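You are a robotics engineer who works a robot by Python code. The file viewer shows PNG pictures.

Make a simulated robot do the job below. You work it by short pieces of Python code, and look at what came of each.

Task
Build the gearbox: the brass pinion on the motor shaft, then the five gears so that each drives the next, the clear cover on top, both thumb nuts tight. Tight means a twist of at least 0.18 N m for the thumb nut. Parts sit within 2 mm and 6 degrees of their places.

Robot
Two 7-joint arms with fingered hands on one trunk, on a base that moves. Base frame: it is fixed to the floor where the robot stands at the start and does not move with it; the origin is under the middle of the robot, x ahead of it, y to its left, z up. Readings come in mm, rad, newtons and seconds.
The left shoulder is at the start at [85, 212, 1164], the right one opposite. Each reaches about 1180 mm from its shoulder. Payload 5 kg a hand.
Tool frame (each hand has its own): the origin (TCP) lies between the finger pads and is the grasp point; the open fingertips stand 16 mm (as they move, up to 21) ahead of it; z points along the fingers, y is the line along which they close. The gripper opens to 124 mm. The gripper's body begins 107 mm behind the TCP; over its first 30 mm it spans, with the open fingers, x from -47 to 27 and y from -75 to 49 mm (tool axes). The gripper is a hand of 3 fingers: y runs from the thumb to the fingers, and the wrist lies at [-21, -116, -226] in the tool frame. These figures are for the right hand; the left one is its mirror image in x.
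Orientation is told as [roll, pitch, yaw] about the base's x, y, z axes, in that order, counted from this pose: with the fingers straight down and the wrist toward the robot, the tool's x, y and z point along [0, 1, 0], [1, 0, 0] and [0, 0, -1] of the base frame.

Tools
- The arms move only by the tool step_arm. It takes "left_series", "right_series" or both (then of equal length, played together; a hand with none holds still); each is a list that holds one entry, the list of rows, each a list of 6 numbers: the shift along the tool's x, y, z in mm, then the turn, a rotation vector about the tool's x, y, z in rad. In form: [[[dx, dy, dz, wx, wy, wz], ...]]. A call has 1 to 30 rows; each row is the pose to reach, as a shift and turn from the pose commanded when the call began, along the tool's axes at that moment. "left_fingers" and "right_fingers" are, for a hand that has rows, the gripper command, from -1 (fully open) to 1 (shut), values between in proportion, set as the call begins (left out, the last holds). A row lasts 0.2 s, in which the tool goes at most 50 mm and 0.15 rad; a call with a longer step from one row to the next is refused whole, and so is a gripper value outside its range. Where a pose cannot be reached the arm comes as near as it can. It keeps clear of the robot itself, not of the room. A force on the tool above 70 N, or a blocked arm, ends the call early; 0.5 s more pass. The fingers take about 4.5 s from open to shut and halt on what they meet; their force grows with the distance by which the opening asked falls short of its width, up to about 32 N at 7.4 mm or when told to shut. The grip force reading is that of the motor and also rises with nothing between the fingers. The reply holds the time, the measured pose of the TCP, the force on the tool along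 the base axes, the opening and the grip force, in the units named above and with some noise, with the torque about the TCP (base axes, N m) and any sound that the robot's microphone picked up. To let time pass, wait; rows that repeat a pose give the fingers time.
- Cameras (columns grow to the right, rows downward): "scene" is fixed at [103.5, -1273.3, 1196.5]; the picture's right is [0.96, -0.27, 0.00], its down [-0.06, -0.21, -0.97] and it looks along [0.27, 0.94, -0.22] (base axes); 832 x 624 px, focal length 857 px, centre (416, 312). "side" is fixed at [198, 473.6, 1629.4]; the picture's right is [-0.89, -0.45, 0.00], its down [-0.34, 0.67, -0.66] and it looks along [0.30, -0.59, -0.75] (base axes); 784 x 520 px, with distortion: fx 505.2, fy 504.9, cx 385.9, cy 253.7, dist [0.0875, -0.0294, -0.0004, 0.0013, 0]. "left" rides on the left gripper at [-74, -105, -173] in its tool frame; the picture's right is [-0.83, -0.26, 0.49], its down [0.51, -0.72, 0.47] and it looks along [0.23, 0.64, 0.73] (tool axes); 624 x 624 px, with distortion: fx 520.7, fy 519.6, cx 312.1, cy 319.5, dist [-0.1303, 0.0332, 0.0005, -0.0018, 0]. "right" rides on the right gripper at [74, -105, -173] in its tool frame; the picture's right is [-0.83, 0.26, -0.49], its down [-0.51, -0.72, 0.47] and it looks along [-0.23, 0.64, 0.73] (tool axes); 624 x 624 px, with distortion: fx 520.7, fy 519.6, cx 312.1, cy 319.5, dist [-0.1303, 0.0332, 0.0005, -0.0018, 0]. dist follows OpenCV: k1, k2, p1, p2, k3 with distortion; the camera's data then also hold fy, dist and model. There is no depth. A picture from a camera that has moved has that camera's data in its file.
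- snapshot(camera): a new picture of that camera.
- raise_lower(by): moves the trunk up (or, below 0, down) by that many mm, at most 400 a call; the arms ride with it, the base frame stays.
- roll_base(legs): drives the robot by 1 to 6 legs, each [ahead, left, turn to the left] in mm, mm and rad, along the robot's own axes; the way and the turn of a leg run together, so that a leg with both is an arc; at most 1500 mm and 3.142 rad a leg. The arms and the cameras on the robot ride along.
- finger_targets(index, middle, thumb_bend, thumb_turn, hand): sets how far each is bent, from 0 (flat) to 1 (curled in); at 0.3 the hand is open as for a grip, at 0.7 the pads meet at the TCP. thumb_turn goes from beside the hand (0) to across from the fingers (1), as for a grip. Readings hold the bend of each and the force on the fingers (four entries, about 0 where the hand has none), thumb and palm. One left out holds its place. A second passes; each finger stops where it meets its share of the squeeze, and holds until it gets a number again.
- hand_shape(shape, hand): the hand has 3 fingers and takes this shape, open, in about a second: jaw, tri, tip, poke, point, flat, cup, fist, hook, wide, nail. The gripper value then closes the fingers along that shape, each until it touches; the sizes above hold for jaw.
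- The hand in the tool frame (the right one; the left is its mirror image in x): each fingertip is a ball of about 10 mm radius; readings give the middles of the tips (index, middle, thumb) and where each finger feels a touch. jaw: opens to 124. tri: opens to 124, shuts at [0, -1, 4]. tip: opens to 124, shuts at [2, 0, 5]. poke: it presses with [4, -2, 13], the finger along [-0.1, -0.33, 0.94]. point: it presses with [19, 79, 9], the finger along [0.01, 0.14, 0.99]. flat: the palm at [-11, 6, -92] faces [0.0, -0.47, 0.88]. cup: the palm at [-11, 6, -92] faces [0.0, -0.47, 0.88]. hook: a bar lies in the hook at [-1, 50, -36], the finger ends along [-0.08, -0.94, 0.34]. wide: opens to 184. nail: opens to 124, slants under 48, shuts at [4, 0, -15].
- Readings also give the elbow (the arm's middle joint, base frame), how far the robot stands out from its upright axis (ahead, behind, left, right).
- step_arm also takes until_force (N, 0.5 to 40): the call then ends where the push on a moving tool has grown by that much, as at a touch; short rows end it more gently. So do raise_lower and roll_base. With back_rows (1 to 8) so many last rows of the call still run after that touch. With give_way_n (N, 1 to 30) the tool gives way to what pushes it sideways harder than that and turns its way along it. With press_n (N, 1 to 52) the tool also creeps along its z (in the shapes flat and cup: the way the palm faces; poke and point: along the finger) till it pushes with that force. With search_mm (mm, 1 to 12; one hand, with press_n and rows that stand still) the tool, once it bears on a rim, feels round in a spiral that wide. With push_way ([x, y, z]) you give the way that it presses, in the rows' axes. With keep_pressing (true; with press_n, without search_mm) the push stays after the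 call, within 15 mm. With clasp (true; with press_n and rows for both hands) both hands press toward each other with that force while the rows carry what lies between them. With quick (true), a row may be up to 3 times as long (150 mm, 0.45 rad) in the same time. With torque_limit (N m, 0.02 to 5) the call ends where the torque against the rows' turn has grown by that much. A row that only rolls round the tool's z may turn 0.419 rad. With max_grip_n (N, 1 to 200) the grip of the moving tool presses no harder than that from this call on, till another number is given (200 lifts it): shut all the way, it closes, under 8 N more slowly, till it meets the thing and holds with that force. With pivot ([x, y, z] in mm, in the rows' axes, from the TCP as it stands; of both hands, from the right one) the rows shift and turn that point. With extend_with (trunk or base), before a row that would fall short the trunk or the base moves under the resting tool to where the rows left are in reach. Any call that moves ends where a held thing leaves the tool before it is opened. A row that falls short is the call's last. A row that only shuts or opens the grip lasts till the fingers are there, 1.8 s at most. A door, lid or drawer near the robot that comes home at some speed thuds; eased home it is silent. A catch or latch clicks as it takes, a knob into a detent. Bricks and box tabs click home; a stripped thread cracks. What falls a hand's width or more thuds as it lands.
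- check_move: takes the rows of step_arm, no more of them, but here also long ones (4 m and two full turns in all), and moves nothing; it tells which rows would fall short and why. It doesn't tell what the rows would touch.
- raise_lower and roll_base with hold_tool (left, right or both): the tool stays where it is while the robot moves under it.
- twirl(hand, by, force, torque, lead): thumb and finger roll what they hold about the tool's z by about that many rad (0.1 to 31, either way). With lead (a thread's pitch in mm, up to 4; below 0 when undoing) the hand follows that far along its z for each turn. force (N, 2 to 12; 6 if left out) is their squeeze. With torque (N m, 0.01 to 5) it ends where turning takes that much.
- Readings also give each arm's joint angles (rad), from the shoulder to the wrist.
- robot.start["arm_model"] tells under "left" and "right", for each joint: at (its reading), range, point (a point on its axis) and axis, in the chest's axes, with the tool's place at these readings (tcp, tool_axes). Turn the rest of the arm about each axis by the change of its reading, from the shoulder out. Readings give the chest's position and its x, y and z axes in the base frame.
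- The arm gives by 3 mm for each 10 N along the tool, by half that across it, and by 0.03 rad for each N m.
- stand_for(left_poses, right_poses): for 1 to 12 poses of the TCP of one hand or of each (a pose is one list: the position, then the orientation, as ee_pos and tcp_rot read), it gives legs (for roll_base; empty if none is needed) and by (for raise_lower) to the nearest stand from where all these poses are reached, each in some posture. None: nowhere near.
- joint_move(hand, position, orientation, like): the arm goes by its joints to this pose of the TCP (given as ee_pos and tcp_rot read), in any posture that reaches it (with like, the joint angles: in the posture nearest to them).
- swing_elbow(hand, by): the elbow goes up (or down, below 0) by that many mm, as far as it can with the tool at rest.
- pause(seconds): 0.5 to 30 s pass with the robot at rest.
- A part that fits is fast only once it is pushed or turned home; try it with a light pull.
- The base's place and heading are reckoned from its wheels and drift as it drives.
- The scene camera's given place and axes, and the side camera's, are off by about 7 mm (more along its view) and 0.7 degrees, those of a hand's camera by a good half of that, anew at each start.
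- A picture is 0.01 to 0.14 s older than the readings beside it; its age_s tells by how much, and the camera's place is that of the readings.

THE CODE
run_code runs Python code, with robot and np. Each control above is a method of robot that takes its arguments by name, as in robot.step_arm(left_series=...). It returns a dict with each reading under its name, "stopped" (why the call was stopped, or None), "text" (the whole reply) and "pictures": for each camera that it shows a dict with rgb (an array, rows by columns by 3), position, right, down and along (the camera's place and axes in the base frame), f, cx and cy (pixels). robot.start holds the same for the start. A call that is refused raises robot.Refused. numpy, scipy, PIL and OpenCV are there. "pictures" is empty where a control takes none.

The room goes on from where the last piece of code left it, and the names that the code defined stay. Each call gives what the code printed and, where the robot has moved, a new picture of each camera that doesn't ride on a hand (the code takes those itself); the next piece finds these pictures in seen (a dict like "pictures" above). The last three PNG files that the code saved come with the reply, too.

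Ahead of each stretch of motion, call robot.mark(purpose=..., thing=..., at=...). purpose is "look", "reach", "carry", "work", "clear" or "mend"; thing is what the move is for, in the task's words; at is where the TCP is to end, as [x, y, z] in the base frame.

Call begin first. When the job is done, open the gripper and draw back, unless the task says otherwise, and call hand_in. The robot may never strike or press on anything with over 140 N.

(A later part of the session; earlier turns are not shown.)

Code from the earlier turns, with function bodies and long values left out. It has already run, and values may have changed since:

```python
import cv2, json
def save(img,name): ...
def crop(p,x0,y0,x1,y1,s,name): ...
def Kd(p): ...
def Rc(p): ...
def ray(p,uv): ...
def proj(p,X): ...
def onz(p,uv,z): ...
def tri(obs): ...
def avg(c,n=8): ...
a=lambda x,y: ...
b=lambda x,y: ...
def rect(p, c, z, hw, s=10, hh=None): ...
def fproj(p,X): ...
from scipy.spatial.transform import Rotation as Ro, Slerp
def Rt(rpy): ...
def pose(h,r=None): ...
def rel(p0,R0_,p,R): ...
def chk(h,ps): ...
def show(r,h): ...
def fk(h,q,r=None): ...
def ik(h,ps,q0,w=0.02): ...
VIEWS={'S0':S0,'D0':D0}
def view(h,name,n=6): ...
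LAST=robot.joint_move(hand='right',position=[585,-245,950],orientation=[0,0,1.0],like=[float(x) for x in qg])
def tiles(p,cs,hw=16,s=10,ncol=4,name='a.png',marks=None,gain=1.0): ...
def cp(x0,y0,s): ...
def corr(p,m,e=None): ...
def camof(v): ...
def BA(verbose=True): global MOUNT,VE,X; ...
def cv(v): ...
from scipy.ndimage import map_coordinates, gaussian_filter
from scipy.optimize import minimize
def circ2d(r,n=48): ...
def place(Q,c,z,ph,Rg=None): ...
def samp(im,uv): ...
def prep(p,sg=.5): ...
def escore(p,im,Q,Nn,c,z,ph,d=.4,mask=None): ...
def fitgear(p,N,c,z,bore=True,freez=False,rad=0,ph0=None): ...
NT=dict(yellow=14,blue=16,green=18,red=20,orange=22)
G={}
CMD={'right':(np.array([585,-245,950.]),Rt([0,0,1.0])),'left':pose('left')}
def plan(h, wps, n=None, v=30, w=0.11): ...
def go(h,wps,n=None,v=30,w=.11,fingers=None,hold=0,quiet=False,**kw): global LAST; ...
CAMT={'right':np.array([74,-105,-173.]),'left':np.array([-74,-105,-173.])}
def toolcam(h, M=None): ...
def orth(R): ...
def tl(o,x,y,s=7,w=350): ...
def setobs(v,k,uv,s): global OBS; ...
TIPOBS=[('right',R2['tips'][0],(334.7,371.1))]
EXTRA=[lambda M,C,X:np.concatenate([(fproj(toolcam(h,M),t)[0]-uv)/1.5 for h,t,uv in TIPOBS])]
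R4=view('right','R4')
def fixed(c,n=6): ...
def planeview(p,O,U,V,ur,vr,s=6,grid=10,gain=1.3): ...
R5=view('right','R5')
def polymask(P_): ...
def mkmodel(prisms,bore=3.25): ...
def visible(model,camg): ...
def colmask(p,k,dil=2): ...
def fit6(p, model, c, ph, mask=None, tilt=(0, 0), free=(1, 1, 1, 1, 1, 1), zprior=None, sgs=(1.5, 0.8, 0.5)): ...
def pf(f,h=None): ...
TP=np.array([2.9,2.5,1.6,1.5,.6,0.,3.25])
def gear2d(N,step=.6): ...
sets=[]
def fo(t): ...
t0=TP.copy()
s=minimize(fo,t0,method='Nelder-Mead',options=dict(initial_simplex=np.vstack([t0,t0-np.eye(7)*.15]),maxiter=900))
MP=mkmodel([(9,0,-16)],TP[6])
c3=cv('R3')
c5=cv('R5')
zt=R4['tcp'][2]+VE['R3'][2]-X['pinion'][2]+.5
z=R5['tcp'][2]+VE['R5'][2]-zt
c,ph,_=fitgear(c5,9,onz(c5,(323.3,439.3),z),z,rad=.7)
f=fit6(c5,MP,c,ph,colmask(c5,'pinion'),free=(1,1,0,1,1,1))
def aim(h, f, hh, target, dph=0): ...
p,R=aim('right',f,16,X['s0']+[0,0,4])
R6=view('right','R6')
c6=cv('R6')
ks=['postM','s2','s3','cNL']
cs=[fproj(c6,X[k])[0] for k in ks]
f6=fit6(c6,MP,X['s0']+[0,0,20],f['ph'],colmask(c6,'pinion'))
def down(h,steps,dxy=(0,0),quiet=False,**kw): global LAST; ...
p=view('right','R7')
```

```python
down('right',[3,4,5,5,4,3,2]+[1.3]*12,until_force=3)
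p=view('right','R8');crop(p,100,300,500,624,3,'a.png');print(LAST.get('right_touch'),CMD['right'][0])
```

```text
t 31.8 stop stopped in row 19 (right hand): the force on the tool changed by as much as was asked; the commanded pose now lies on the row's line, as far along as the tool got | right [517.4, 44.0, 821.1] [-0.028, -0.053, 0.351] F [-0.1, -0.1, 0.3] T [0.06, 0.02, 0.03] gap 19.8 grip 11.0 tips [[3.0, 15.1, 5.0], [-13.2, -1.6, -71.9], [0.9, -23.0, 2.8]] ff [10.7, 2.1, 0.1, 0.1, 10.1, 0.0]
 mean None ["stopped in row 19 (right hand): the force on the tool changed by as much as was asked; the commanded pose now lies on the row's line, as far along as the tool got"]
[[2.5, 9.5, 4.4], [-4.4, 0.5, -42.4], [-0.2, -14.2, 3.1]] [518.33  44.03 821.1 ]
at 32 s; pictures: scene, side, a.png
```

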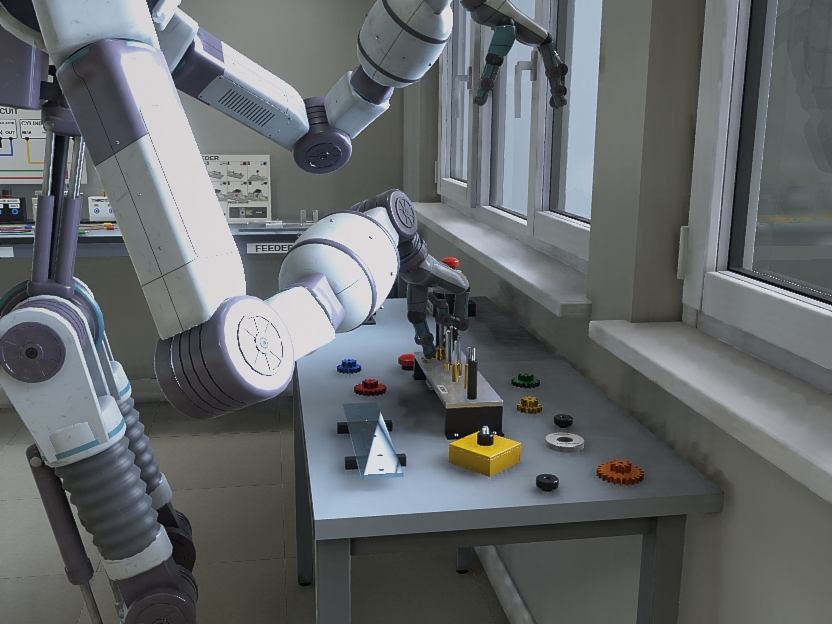

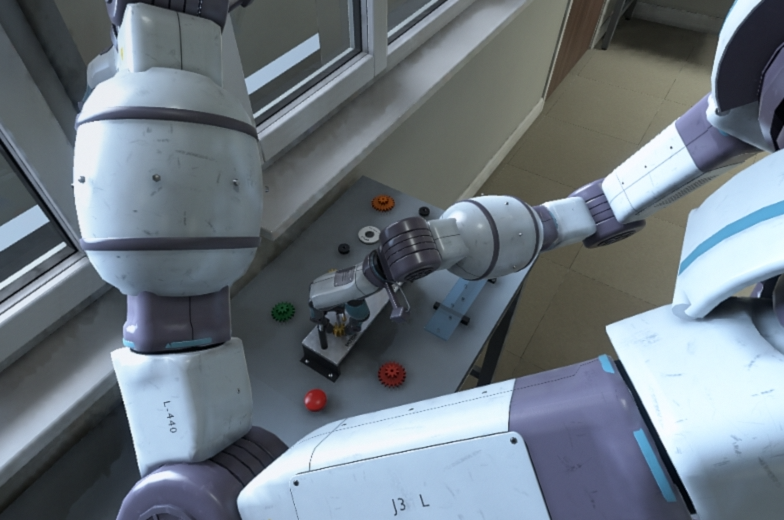

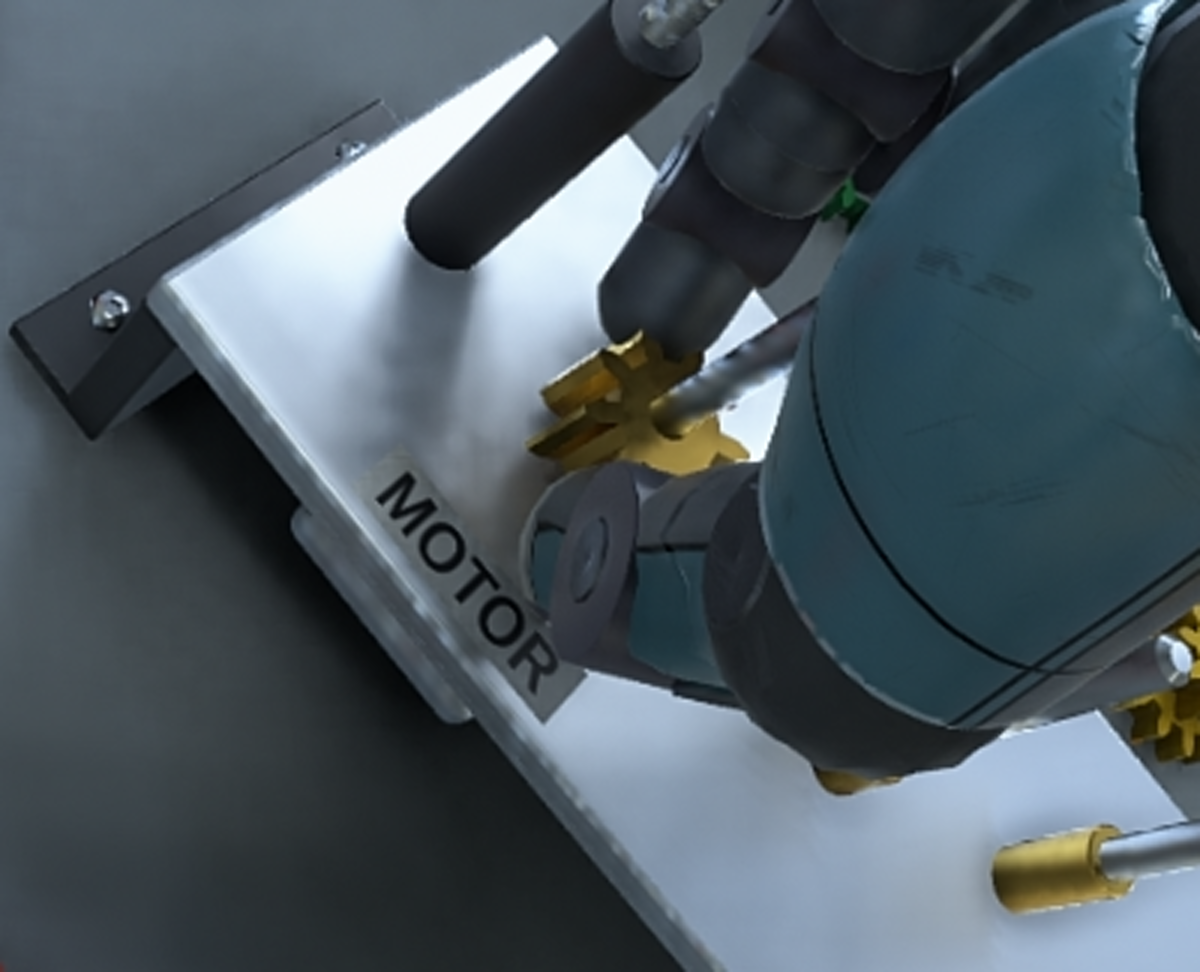

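```python
for k,o,x,y,sg in [('postM',(241,347),160,158,.5),('s3',(419,573),801,161,.3),('cNL',(95,426),1124,157,.8)]: setobs('R6',k,tl(o,x,y,8,320),sg)
E_=cp(100,300,3)
setobs('R7','s0',E_(687,409),.4);setobs('R7','s3',E_(1139,857),.4);setobs('R7','cNL',E_(83,386),.9)
setobs('R8','s2',E_(1180,660),.4);setobs('R8','cNL',E_(162,281),.9)
BA(False)
def cyl(p,c,r,z0,z1,top=True,bot=True,sides=True):
    d=np.array(p['position'][:2])-c[:2];D=np.linalg.norm(d);a0=np.arctan2(d[1],d[0]);al=np.arccos(r/D);E=[];Tn=[]
    if sides:
        zs=np.linspace(z0,z1,max(3,12))
        for s_ in (1,-1):
            E.append(np.c_[np.tile(c[:2]+r*np.array([np.cos(a0+s_*al),np.sin(a0+s_*al)]),(len(zs),1)),zs]);Tn.append(np.tile([0,0,1.],(len(zs),1)))
    for on,z,w in ((top,z1,2.3),(bot,z0,al)):
        if on:
            t=a0+np.linspace(-w,w,24);E.append(np.c_[c[0]+r*np.cos(t),c[1]+r*np.sin(t),np.full(24,z)]);Tn.append(np.c_[-np.sin(t),np.cos(t),np.zeros(24)])
    return np.vstack(E),np.vstack(Tn)
def esc(p,im,E,Tn,d=.8):
    u=fproj(p,E);t=fproj(p,E+.1*Tn)-u;n=np.c_[-t[:,1],t[:,0]];n*=d/np.linalg.norm(n,axis=1)[:,None]
    return np.linalg.norm(samp(im,u+n)-samp(im,u-n),axis=1)**.7
def nm(f,x0,st,it=1500):
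    x0=np.array(x0,float);return minimize(f,x0,method='Nelder-Mead',options=dict(initial_simplex=np.vstack([x0,x0+np.diag(np.ones(len(x0))*st)]),maxiter=it,xatol=.003,fatol=1e-6))
COL={}
for k,vs,h0 in [('s0',['R5','R6','R7','R2'],2),('s1',['R5','R6','R2'],2),('s2',['R5','R6','R7','R2','R1'],11),('s3',['R5','R6','R7','R1'],20),('s4',['R1','R2'],29),('s5',['R1','R2'],38)]:
    x=[X[k][0],X[k][1],4.6,799.4,799.4+h0]
    for sg in (1.5,.7):
        ims=[(cv(v),prep(VIEWS[v],sg)) for v in vs]
        x=nm(lambda x:-sum(esc(p,im,*cyl(p,x[:2],x[2],x[3],x[4],sides=h0>3)).mean() for p,im in ims),x,.5).x
    print(k,x,x[4]-x[3],X[k]);COL[k]=x
c8=cv('R8');f8=fit6(c8,MP,np.r_[X['s0'][:2],819],f['ph'],colmask(c8,'pinion'));pf(f8,16)
o,v=ray(c8,fproj(c8,f8['c'])[0]);t=(X['s0'][:2]-o[:2])@v[:2]/(v[:2]@v[:2]);print('on axis',o+t*v)
```

```text
s0 [516.88  41.34   5.   799.74 799.9 ] 0.16268155175430365 [516.9   41.06 863.97]
s1 [524.2   10.94   4.7  799.16 799.17] 0.01115918218670231 [524.62  10.16 864.05]
s2 [510.67 -14.36   4.52 799.28 810.37] 11.089536574006956 [511.02 -14.78 863.99]
s3 [518.28 -49.68   4.81 799.73 819.52] 19.787390912732235 [518.36 -50.13 864.1 ]
s4 [503.76 -79.02   4.79 797.95 827.  ] 29.04587484085846 [503.41 -80.54 864.06]
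s5 [ 510.04 -118.87    4.77  800.42  838.68] 38.254947767676526 [ 510.26 -118.34  864.03]
c [518.69  40.33 817.77] ph 12.7 tilt deg [ 0.35 -0.74] sc 2.239 ('bottom', array([518.9 ,  40.43, 801.77]))
on axis [516.85  40.89 820.1 ]
at 32 s; pictures: none, as the robot has not moved
```

```python
robot.mark(purpose='work',thing='brass pinion',at=[518,44,818.5])
down('right',[.6]*5+[0,0],until_force=10);print(LAST.get('right_touch'))
p=view('right','R9');crop(p,100,300,500,624,3,'a.png');
```

```text
t 33.4 stop None | right [518.6, 43.4, 821.0] [-0.028, -0.059, 0.349] F [0.8, -1.1, 5.6] T [0.11, 0.14, -0.01] gap 19.1 grip 13.9 tips [[3.0, 15.1, 5.0], [-13.2, -1.6, -71.9], [0.9, -23.0, 2.8]] ff [13.3, 6.6, 0.0, 0.0, 14.1, 0.0]
 mean [0.65, -0.77, 6.6] []
[[1.2, 9.1, 4.7], [-5.1, 1.3, -42.6], [-0.1, -16.2, 4.4]]
at 33 s; pictures: scene, side, a.png
```

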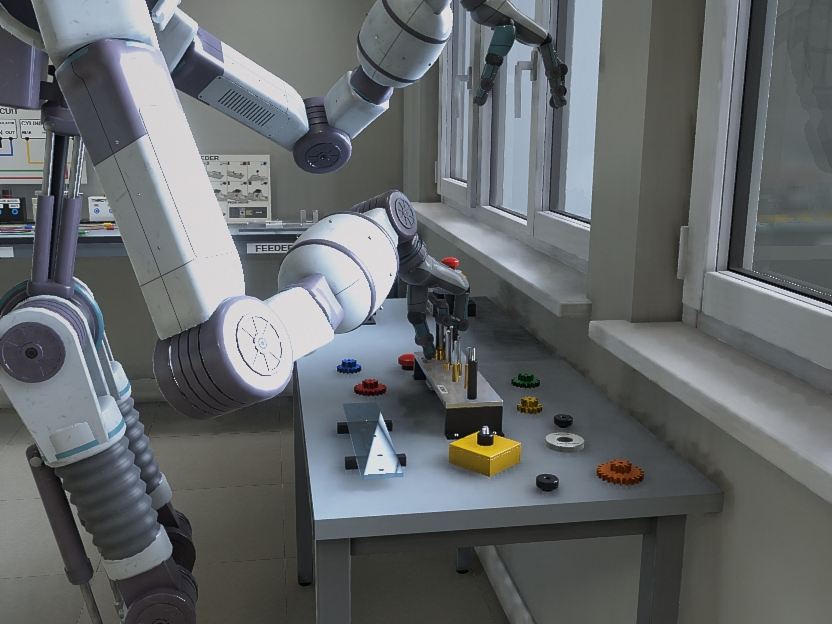

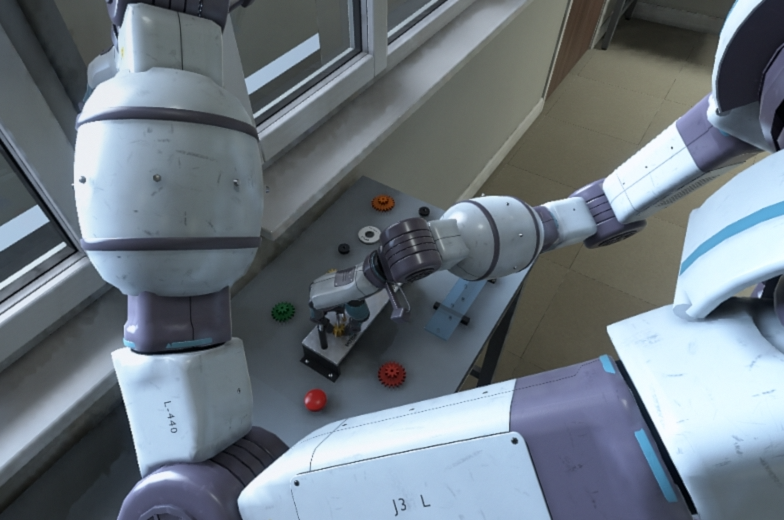

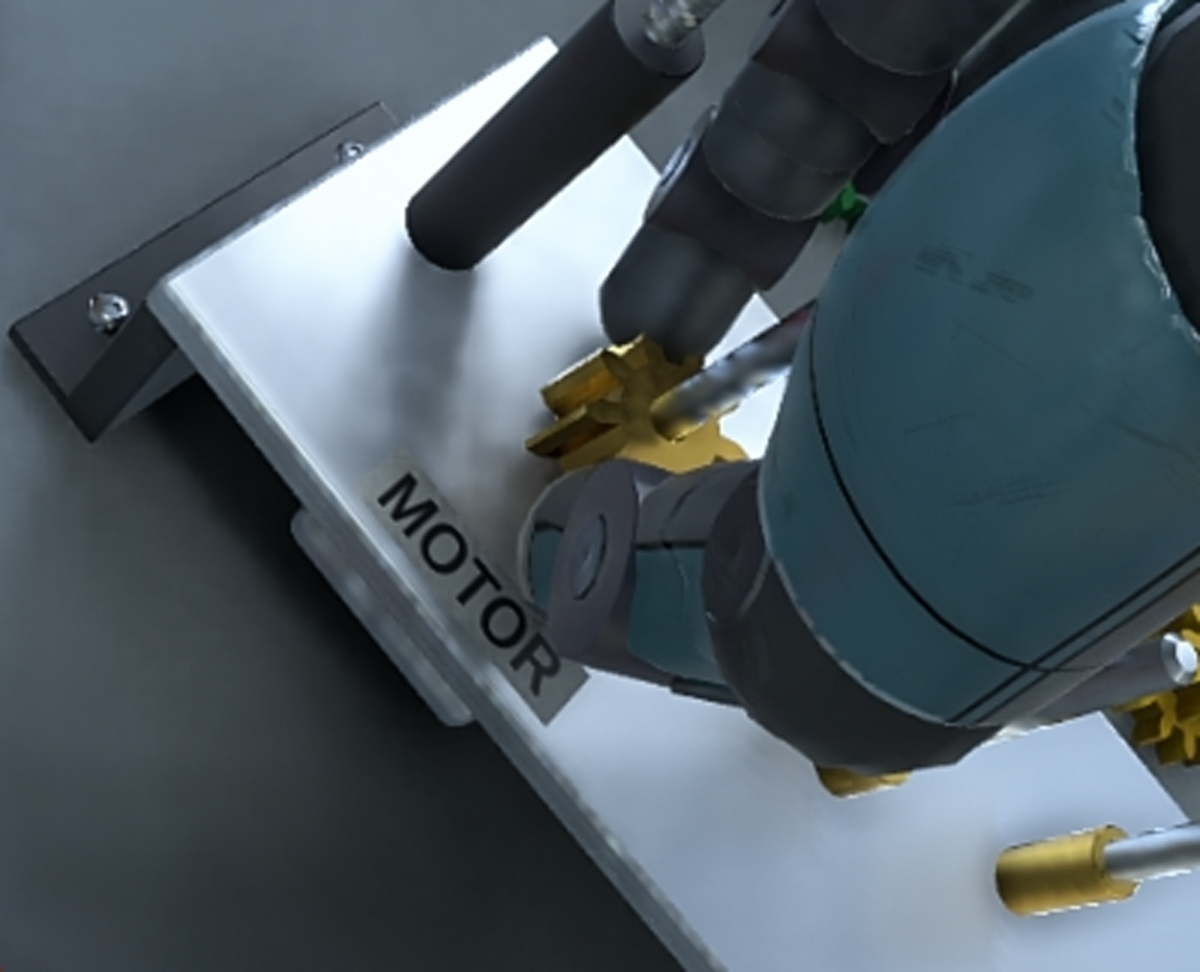

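```python
robot.mark(purpose='clear',thing='brass pinion',at=[518,44,905])
down('right',[-3.5,0,0,0],fingers=0.32);print(LAST.get('right_touch'))
p=view('right','R10');crop(p,100,300,500,624,3,'a.png');
```

```text
t 34.6 stop None | right [519.8, 41.9, 822.2] [-0.031, -0.061, 0.349] F [0.7, -3.2, 3.2] T [0.05, 0.04, 0.02] gap 41.0 grip 0.1 tips [[1.3, 31.5, 5.0], [-12.9, -4.3, -64.9], [0.5, -33.8, 2.9]] ff [0.0, 4.0, 0.0, 0.0, 0.0, 0.1]
 mean [0.35, -0.87, 1.03] []
[None, [-3.6, -1.3, -40.0], None]
at 35 s; pictures: scene, side, a.png
```

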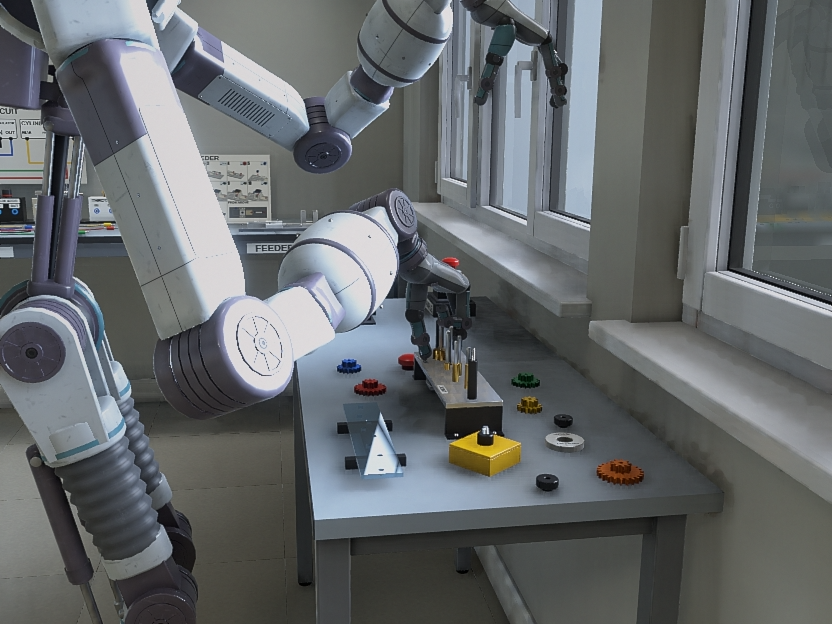

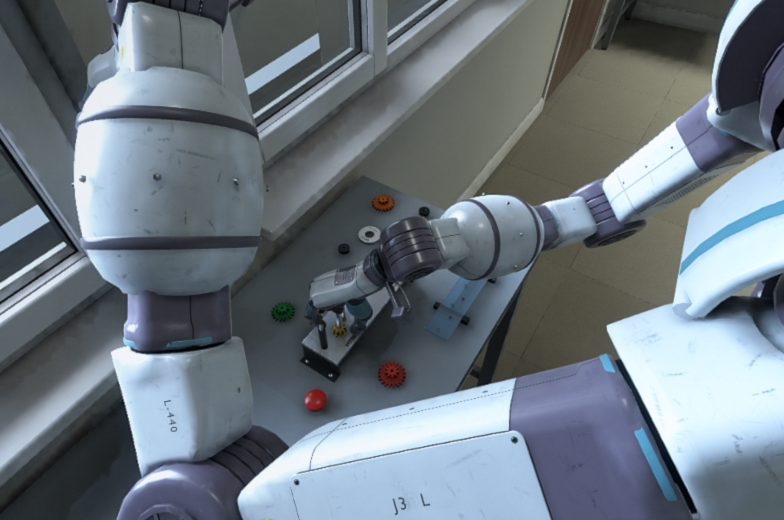

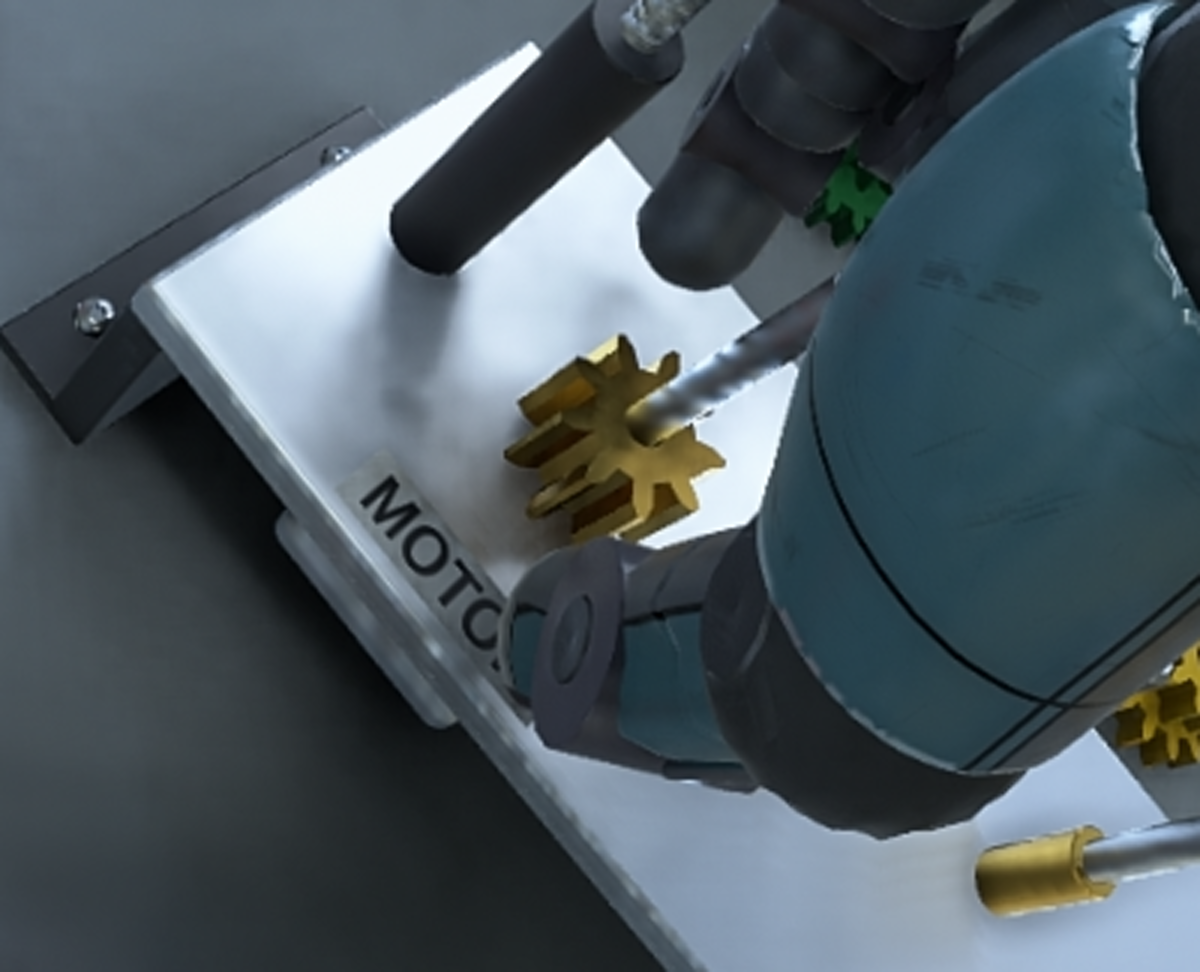

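```python
setobs('R10','cNL',E_(148,281),.9)
d0=cv('D0');mk=[]
for k in ['blue','red']:
    c,ph,sc=fitgear(d0,9,X[k],X[k][2],rad=.7);print(k,c,np.degrees(ph),sc);G[k]=(c,ph)
    mk+=list(fproj(d0,place(gear2d(9)[0],c,c[2],ph)))
    for N in range(NT[k]-1,NT[k]+2): print(N,fitgear(d0,N,c,c[2]-10.5,bore=False))
tiles(d0,[fproj(d0,X[k])[0] for k in ['blue','red']],18,14,2,'a.png',marks=mk)
c10=cv('R10');f=fit6(c10,MP,onz(c10,E_(643,425),817.5),np.radians(13),colmask(c10,'pinion'),free=(1,1,0,0,0,1));pf(f);PH={'s0':f['ph']}
# heights of the two wheels
p=cv('R3');c,ph,_=fitgear(p,9,X['yellow'],X['yellow'][2],rad=.7);im=prep(p,.6)
def mkgear(N,dph,h1=10.5,h2=18):
    m1=mkmodel([(9,0,-h1)],TP[6]);Rz=Ro.from_rotvec([0,0,dph]).as_matrix()
    m2=mkmodel([(N,-h1,-h2)]);P_=gear2d(N)[2]@Rz[:2,:2].T
    return np.r_[m1[0],m2[0][:-48]@Rz.T],np.r_[m1[1],m2[1][:-48]@Rz.T],m1[2]+[(cv2.erode(polymask(P_),np.ones((3,3),np.uint8)),-h1,-h2)]
def msc(p,im,model,c,ph,R=None):
    R=Ro.from_rotvec([0,0,ph]).as_matrix() if R is None else R;v=visible(model,R.T@(p['position']-c))
    return esc(p,im,model[0][v]@R.T+c,model[1][v]@R.T).mean()
DPH={}
for k,phL in [('yellow',23.66),('green',6.4)]:
  for v in ['R3','R2']:
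    p=cv(v);im=prep(p,.6);c,ph,_=fitgear(p,9,X[k],X[k][2],rad=.7)
    s=nm(lambda x:-msc(p,im,mkgear(NT[k],x[0]/20,x[1],x[2]),c,ph),[(np.radians(phL)-ph)*20,10.5,18],.4,80);print(k,np.degrees(ph),np.degrees(s.x[0]/20),s.x[1:]);DPH.setdefault(k,s.x[0]/20)
```

```text
blue [390.17 179.41 768.99] 0.02344433465242405 0.9133408909315575
15 (array([389.64, 180.  , 758.49]), np.float64(0.15006529637491123), np.float64(0.6299135117540599))
16 (array([389.97, 179.36, 758.49]), np.float64(0.0743055343681512), np.float64(0.6590107592188496))
17 (array([390.92, 180.03, 758.49]), np.float64(0.28496040255811106), np.float64(0.5883100752074644))
red [399.94  52.22 768.98] 39.59488478693284 0.7676263707766637
19 (array([399.62,  52.95, 758.48]), np.float64(0.02424263217973322), np.float64(0.570770779579892))
20 (array([400.02,  52.03, 758.48]), np.float64(0.28503919652832294), np.float64(0.5656625135880389))
21 (array([399.8 ,  52.28, 758.48]), np.float64(0.1210950432699038), np.float64(0.5069961068677191))
c [517.6   41.03 817.5 ] ph 12.8 tilt deg [0. 0.] sc 2.549 
yellow 29.781048077717198 -5.826671448409244 [10.51 18.01]
yellow 29.92457658395936 -5.508789685108063 [10.3  18.11]
green 6.749913092311581 0.051593490425181514 [10.42 18.21]
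green 6.873033032531155 0.24614893824752135 [10.3  18.08]
at 35 s; pictures: a.png
```

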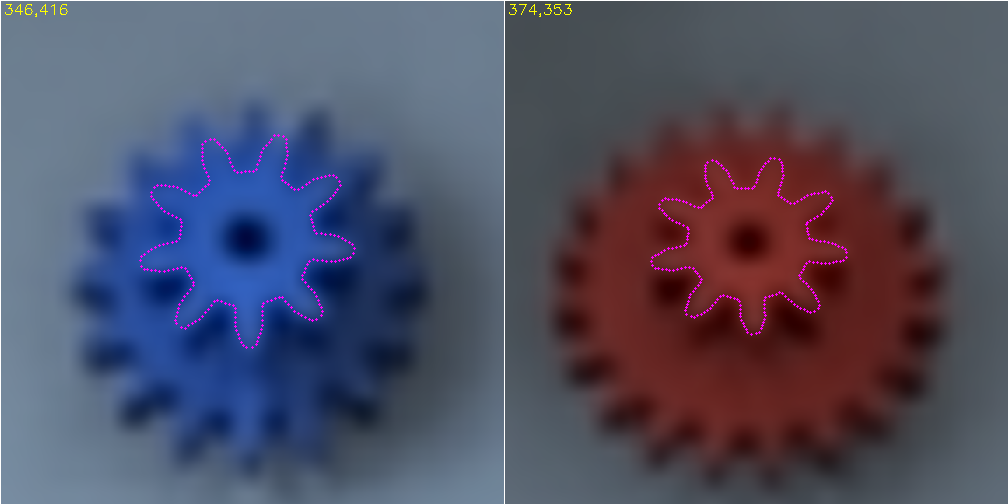

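```python
def go2(wl,wr,n,fl=None,fr=None,**kw):
    global LAST
    rl,el,_=plan('left',wl,n,45,.14);rr,er,_=plan('right',wr,n,45,.14)
    m=max(len(rl),len(rr));rl+=[rl[-1]]*(m-len(rl));rr+=[rr[-1]]*(m-len(rr))
    t=robot.check_move(left_series=[rl],right_series=[rr])['text']
    if 'every row is in reach' not in t: raise RuntimeError(t)
    ar=dict(left_series=[rl],right_series=[rr])
    if fl is not None: ar['left_fingers']=fl
    if fr is not None: ar['right_fingers']=fr
    LAST=robot.step_arm(**ar,**kw)
    CMD['left'],CMD['right']=(el,er) if not LAST['stopped'] else (pose('left'),pose('right'))
    show(LAST,'left');show(LAST,'right')
p0,R0_=CMD['right']
go('right',[(p0+[0,0,66],R0_),((545,0,915),None),((605,-190,900),[0,0,1.05])],v=35)
robot.mark(purpose='reach',thing='blue gear',at=[390,184,774])
LAST=robot.hand_shape(shape='tip',hand='left');show(LAST,'left');CMD['left']=pose('left')
go('left',[((450,178,930),None),((390,184,815),[0,0,np.radians(10)])],v=42,fingers=0.27)
L1=view('left','L1');R11=view('right','R11');save(np.hstack([L1['rgb'],R11['rgb']]),'a.png');print(LAST['left_joint angles'],LAST['left_elbow'])
```

```text
rows 13  t 37.7 stop None | right [605.4, -190.4, 900.8] [-0.003, -0.001, 1.05] F [0.7, -0.7, 0.2] T [-0.03, 0.03, -0.03] gap 42.4 grip 0.1 tips [[1.3, 31.5, 5.0], [-13.4, -4.0, -56.1], [-0.5, -32.3, 3.2]] ff [0.1, 0.0, 0.0, 0.0, 0.1, 0.0]
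t 38.6 stop None | left [680.1, 133.2, 1230.1] [-0.002, 0.002, 0.0] F [-0.2, -0.1, 0.5] T [0.0, -0.02, -0.02] gap 116.6 grip 0.0 tips [[-0.7, 70.8, 3.4], [12.7, -2.9, -50.8], [0.4, -72.4, 2.6]] ff [0.0, 0.0, 0.0, 0.1, 0.0, 0.0]
rows 17  t 42.8 stop None | left [392.0, 182.8, 814.0] [0.002, -0.002, 0.173] F [0.4, 0.4, -0.5] T [-0.01, -0.01, 0.01] gap 43.7 grip 0.0 tips [[-0.9, 31.8, 5.5], [13.5, -3.9, -57.8], [0.2, -34.7, 4.0]] ff [0.0, 0.0, 0.0, 0.0, 0.0, 0.0]
[0.298, 0.934, -0.981, 2.337, -0.028, -1.419, 1.377] [78.2, 579.6, 1073.1]
at 43 s; pictures: scene, side, a.png
```

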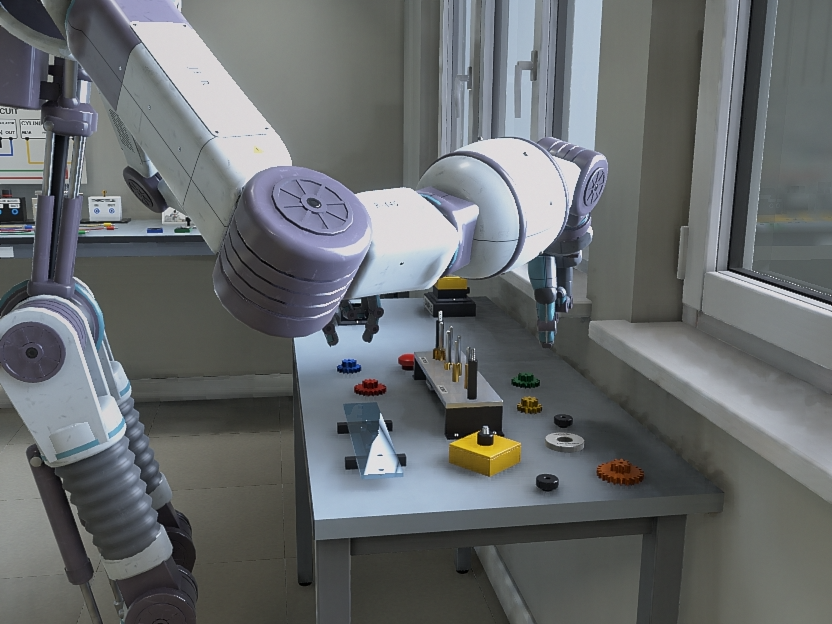

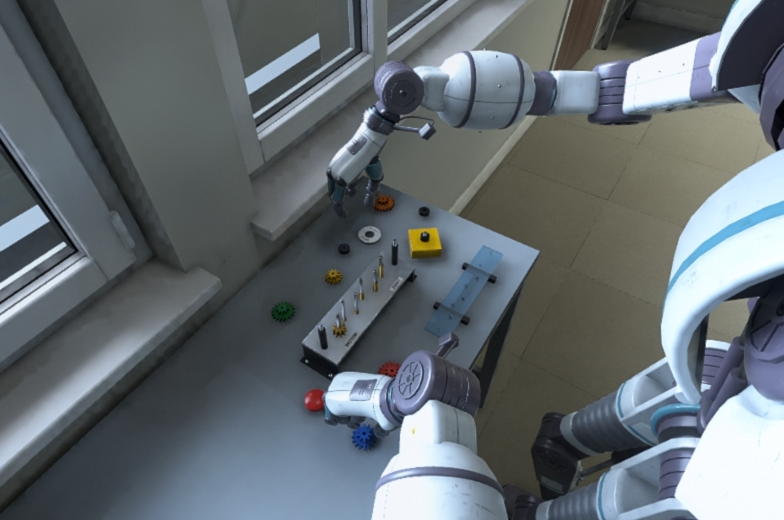

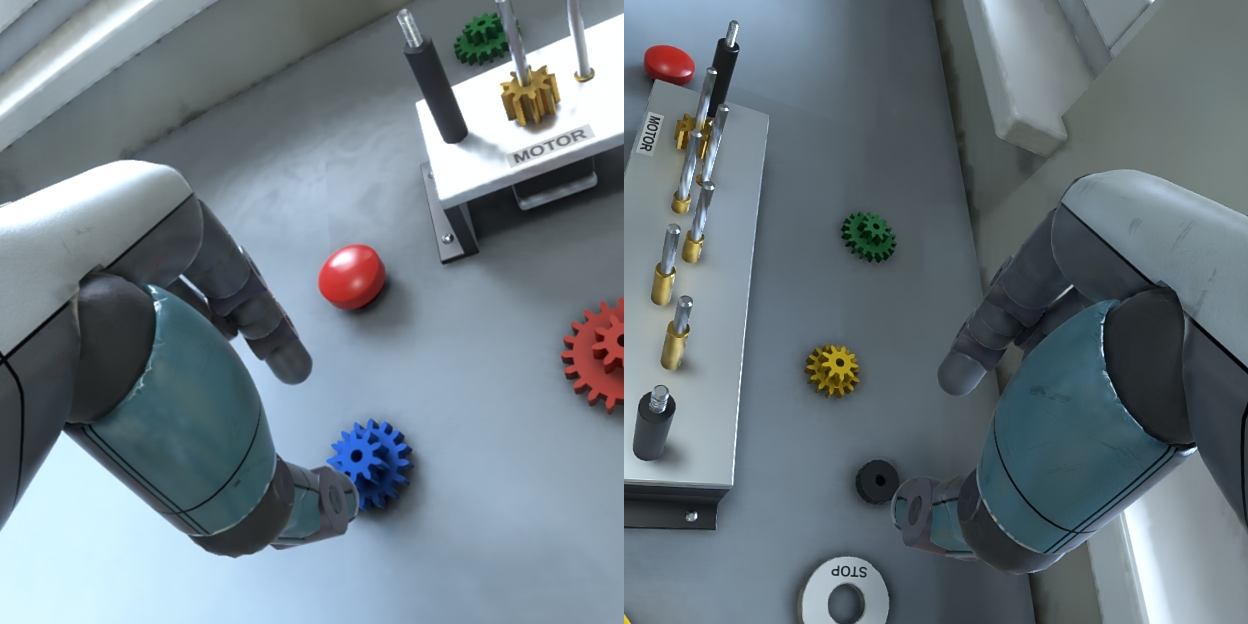

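```python
l1=cv('L1');tcl=toolcam('left')
cs=[fproj(l1,X[k])[0] for k in ['postM','cNL','green','red']]+[fproj(tcl,L1['tips'][0])[0]]
i1=tiles(l1,cs,25,7,3,'a.png',marks=cs,gain=1.2)
r11=cv('R11');ks=['postM','s0','s1','s2','s3','s4','s5','postJ'];cs=[fproj(r11,X[k])[0] for k in ks];tiles(r11,cs,14,12,4,'b.png',marks=cs)
mk=[]
for k,z in [('blue',769),('green',769),('s0',817.5)]:
    c,ph,sc=fitgear(l1,9,X[k],z,rad=4.2,bore=k!='s0');print(k,c,np.degrees(ph),sc,X[k]);mk+=list(fproj(l1,place(gear2d(9)[0],c,c[2],ph)));G[k]=(c,ph)
tiles(l1,[fproj(l1,G[k][0])[0] for k in ['blue','green','s0']],50,5,3,'c.png',marks=mk);
```

```text
blue [388.71 179.61 769.  ] 39.75590414423653 2.3865501131470173 [389.27 180.46 768.99]
green [665.53  24.26 769.  ] 6.701024003862155 1.3806476920666944 [665.24  25.6  768.92]
s0 [517.83  39.32 817.5 ] 12.481917931187215 2.2228251647362045 [516.9   41.06 863.97]
at 43 s; pictures: a.png, b.png, c.png
```

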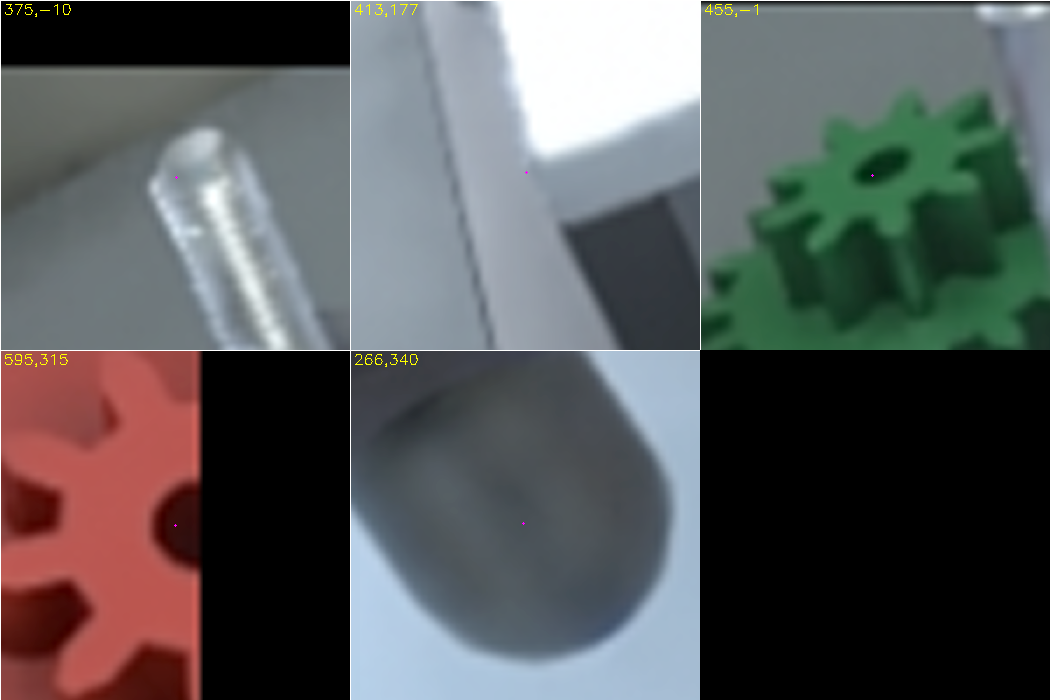

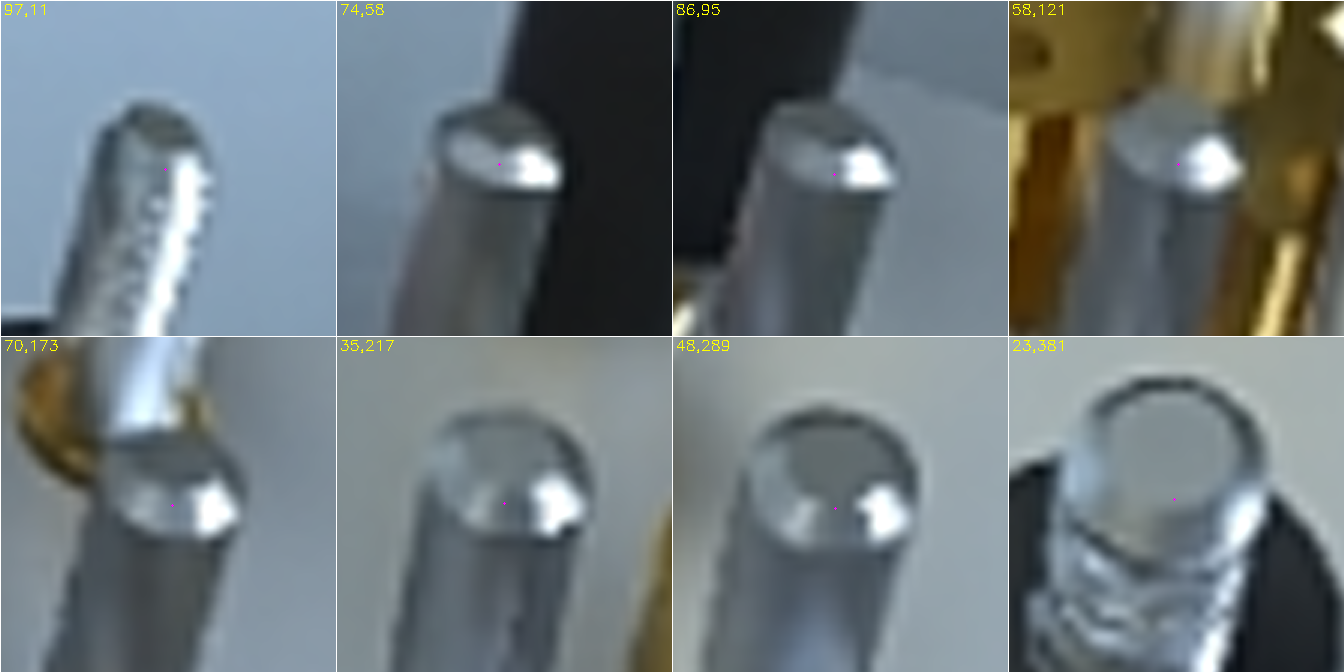

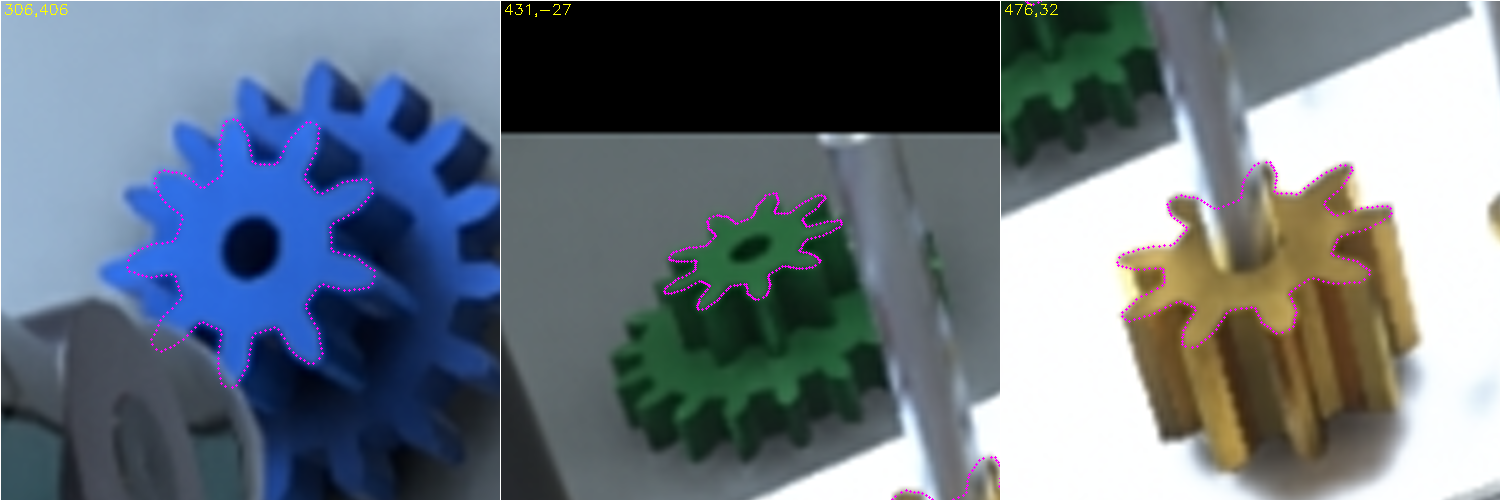

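```python
for v in VIEWS.values(): v['sig']=1.4
def view(h,name,n=5):
    p=avg(h,n);p['hand']=h;p['tcp'],p['R']=pose(h);p['tips']=np.array(LAST[h+'_fingertips']);p['sig']=1.4;p['cmd']=CMD[h];VIEWS[name]=p;return p
for k,o,x,y in [('postM',(97,11),160,127),('s0',(74,58),499,122),('s1',(86,95),828,120),('s2',(58,121),1177,115),('s3',(70,173),174,454),('s4',(35,217),510,451),('s5',(48,289),835,456),('postJ',(23,381),1169,448)]: setobs('R11',k,tl(o,x,y,12,336),.3)
for k in ['yellow','green']:
    c,ph,sc=fitgear(r11,9,X[k],X[k][2],rad=3.5);setobs('R11',k,fproj(r11,c)[0],.2)
setobs('L1','postM',tl((375,-10),189,147),.5);setobs('L1','cNL',tl((413,177),536,163),.8);setobs('L1','red',tl((595,315),198,526),.6)
for k in ['blue','green']: setobs('L1',k,fproj(l1,G[k][0])[0],.2)
setobs('L1','g0',fproj(l1,G['s0'][0])[0],.25);setobs('R10','g0',fproj(c10,f['c'])[0],.25)
TIPOBS.append(('left',L1['tips'][0],tl((266,340),528,514)))
def tie(M,C,X):
    return np.concatenate([(X['g%d'%i]-X['s%d'%i])[:2]/.15 for i in range(6) if 'g%d'%i in X])
EXTRA.append(tie)
import time;t=time.time();BA();print(time.time()-t)
for v in VE: print(v,VE[v][:3],VE[v][3:]*1000)
print(CMD['left'][0],L1['tcp'],L1['position']-L1['R']@CAMT['left'])
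l1=cv('L1');c,ph,_=fitgear(l1,9,X['blue'],X['blue'][2],rad=.7)
for N in (15,16,17): print(N,fitgear(l1,N,c,c[2]-10.4,bore=False))
```

```text
cost 34.78263338837643
scene [ 0.48  3.33 -6.18 -2.54  2.2   9.74]
side [ 0.51 -1.74 -0.16  3.37 -0.03  0.25]
left [ 0.27  2.22 -1.42  0.92 -1.82  1.49]
right [-1.38 -1.51  1.57 -0.68 -1.8  -0.86]
blue [388.48 180.02 769.57]
cFR [ 540.13 -184.17  800.18]
cNL [487.09 100.96 800.17]
cNR [ 457.55 -177.08  800.14]
cov1 [331.97 -54.94 769.77]
cov2 [383.43 -59.55 769.75]
cov3 [ 353.97 -330.21  769.71]
cov4 [ 303.57 -323.57  769.75]
g0 [516.34  41.18 818.45]
green [664.99  25.98 769.49]
nutA [ 524.42 -378.48  765.69]
nutB [ 638.29 -180.2   765.64]
orange [ 631.86 -364.6   769.58]
pinion [ 585.45 -178.39  766.97]
postJ [ 500.76 -164.06  874.8 ]
postM [526.74  80.49 874.8 ]
red [398.43  53.23 769.57]
s0 [516.35  41.22 864.85]
s1 [523.86  10.75 864.92]
s2 [510.48 -14.52 864.86]
s3 [517.89 -49.87 864.96]
s4 [503.02 -80.3  864.9 ]
s5 [ 509.8  -118.19  864.88]
yellow [ 618.82 -100.08  769.62]
[np.float64(31.37), np.float64(28.59), np.float64(36.12), np.float64(33.86), np.float64(38.5)]
10.820457935333252
L0 [-0.45 -0.13 -0.08] [-0.23  1.02 -0.39]
L1 [ 0.17  0.23 -0.03] [-0.25 -1.03  0.41]
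R0 [-0.01  0.08 -0.01] [0.26 0.05 0.02]
R1 [-0.07  0.1   0.86] [-0.25  0.61 -0.79]
R10 [-0.14 -0.15 -0.39] [-0.38 -0.03  0.52]
R11 [ 0.17 -0.78 -1.4 ] [ 0.68 -1.21 -0.52]
R2 [-0.35  0.48  0.11] [ 0.95  0.09 -0.5 ]
R3 [ 0.48  0.17 -0.02] [-0.37  0.16 -0.28]
R5 [ 0.19  0.14 -0.03] [-0.75 -0.5   0.35]
R6 [0.05 0.16 0.06] [-0.23 -0.01  0.36]
R7 [ 0.05 -0.93  0.5 ] [ 0.6   0.4  -0.37]
R8 [-0.09  0.57  0.21] [-0.37  0.29  0.5 ]
[390. 184. 815.] [392.  182.8 814. ] [392.18 182.87 814.66]
15 (array([389.  , 178.61, 759.17]), np.float64(0.16920137959829257), np.float64(1.4237367329204884))
16 (array([388.46, 179.97, 759.17]), np.float64(0.08549776128254197), np.float64(1.6466585690397997))
17 (array([387.94, 181.46, 759.17]), np.float64(0.00834772068669809), np.float64(1.3441498662551614))
at 43 s; pictures: none, as the robot has not moved
```

```python
DPH['blue']=0.0855-(ph-2*np.pi/9);print(np.degrees(ph),np.degrees(DPH['blue']))
CMD['left']=(np.array([392.2,183.0,814.5]),Rt([0.001,-0.002,0.174]))
def Rgrip(yaw,t=2.0): return Rt([0,0,np.radians(yaw)])@Ro.from_rotvec([-np.radians(t),0,0]).as_matrix()
Rg=Rgrip(12);print(Rg@[0,-23,2.8],Rg@[0,17,5.3])
pg=X['blue']-Rg@[-4.7,-2,4.9];print(pg)
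go('left',[(pg,Rg)],n=6,hold=1)
L2=view('left','L2');l2=cv('L2');MG={'blue':mkgear(16,DPH['blue'],10.4,18.1)}
f=fit6(l2,MG['blue'],X['blue'],ph-2*np.pi/9,colmask(l2,'blue'));pf(f)
f=fit6(l2,MG['blue'],X['blue'],ph-2*np.pi/9,colmask(l2,'blue'),free=(1,1,0,0,0,1));pf(f)
def camtcp(p):
    # TCP pose that belongs to a (corrected) hand-camera pose
    tc=toolcam(p['hand']);R=Rc(p).T@Rc(tc);return p['position']-R@tc['position'],R
def inhand(p,c): t,R=camtcp(p);return R.T@(c-t)
print(inhand(l2,f['c']),camtcp(l2)[0])
tiles(l2,[(311,437)],100,5,1,'a.png',marks=f['uv']);
```

```text
39.842764552163395 5.05602459620514
[-22.39  -4.76  -3.6 ] [16.8   3.57 -4.7 ]
[389.29 185.   774.53]
rows 7  t 44.4 stop None | left [389.1, 184.7, 773.5] [0.004, -0.033, 0.205] F [-0.5, 0.1, -0.2] T [0.03, 0.01, 0.01] gap 43.7 grip 0.0 tips [[-0.9, 31.8, 5.5], [13.5, -3.9, -57.8], [0.2, -34.7, 4.0]] ff [0.0, 0.0, 0.1, 0.1, 0.0, 0.0]
c [388.25 180.45 768.59] ph -0.3 tilt deg [-0.19  0.23] sc 1.802 
c [387.71 179.97 769.57] ph -0.3 tilt deg [0. 0.] sc 1.79 
[-5.55 -2.59  4.82] [388.97 185.88 774.49]
at 44 s; pictures: scene, side, a.png
```

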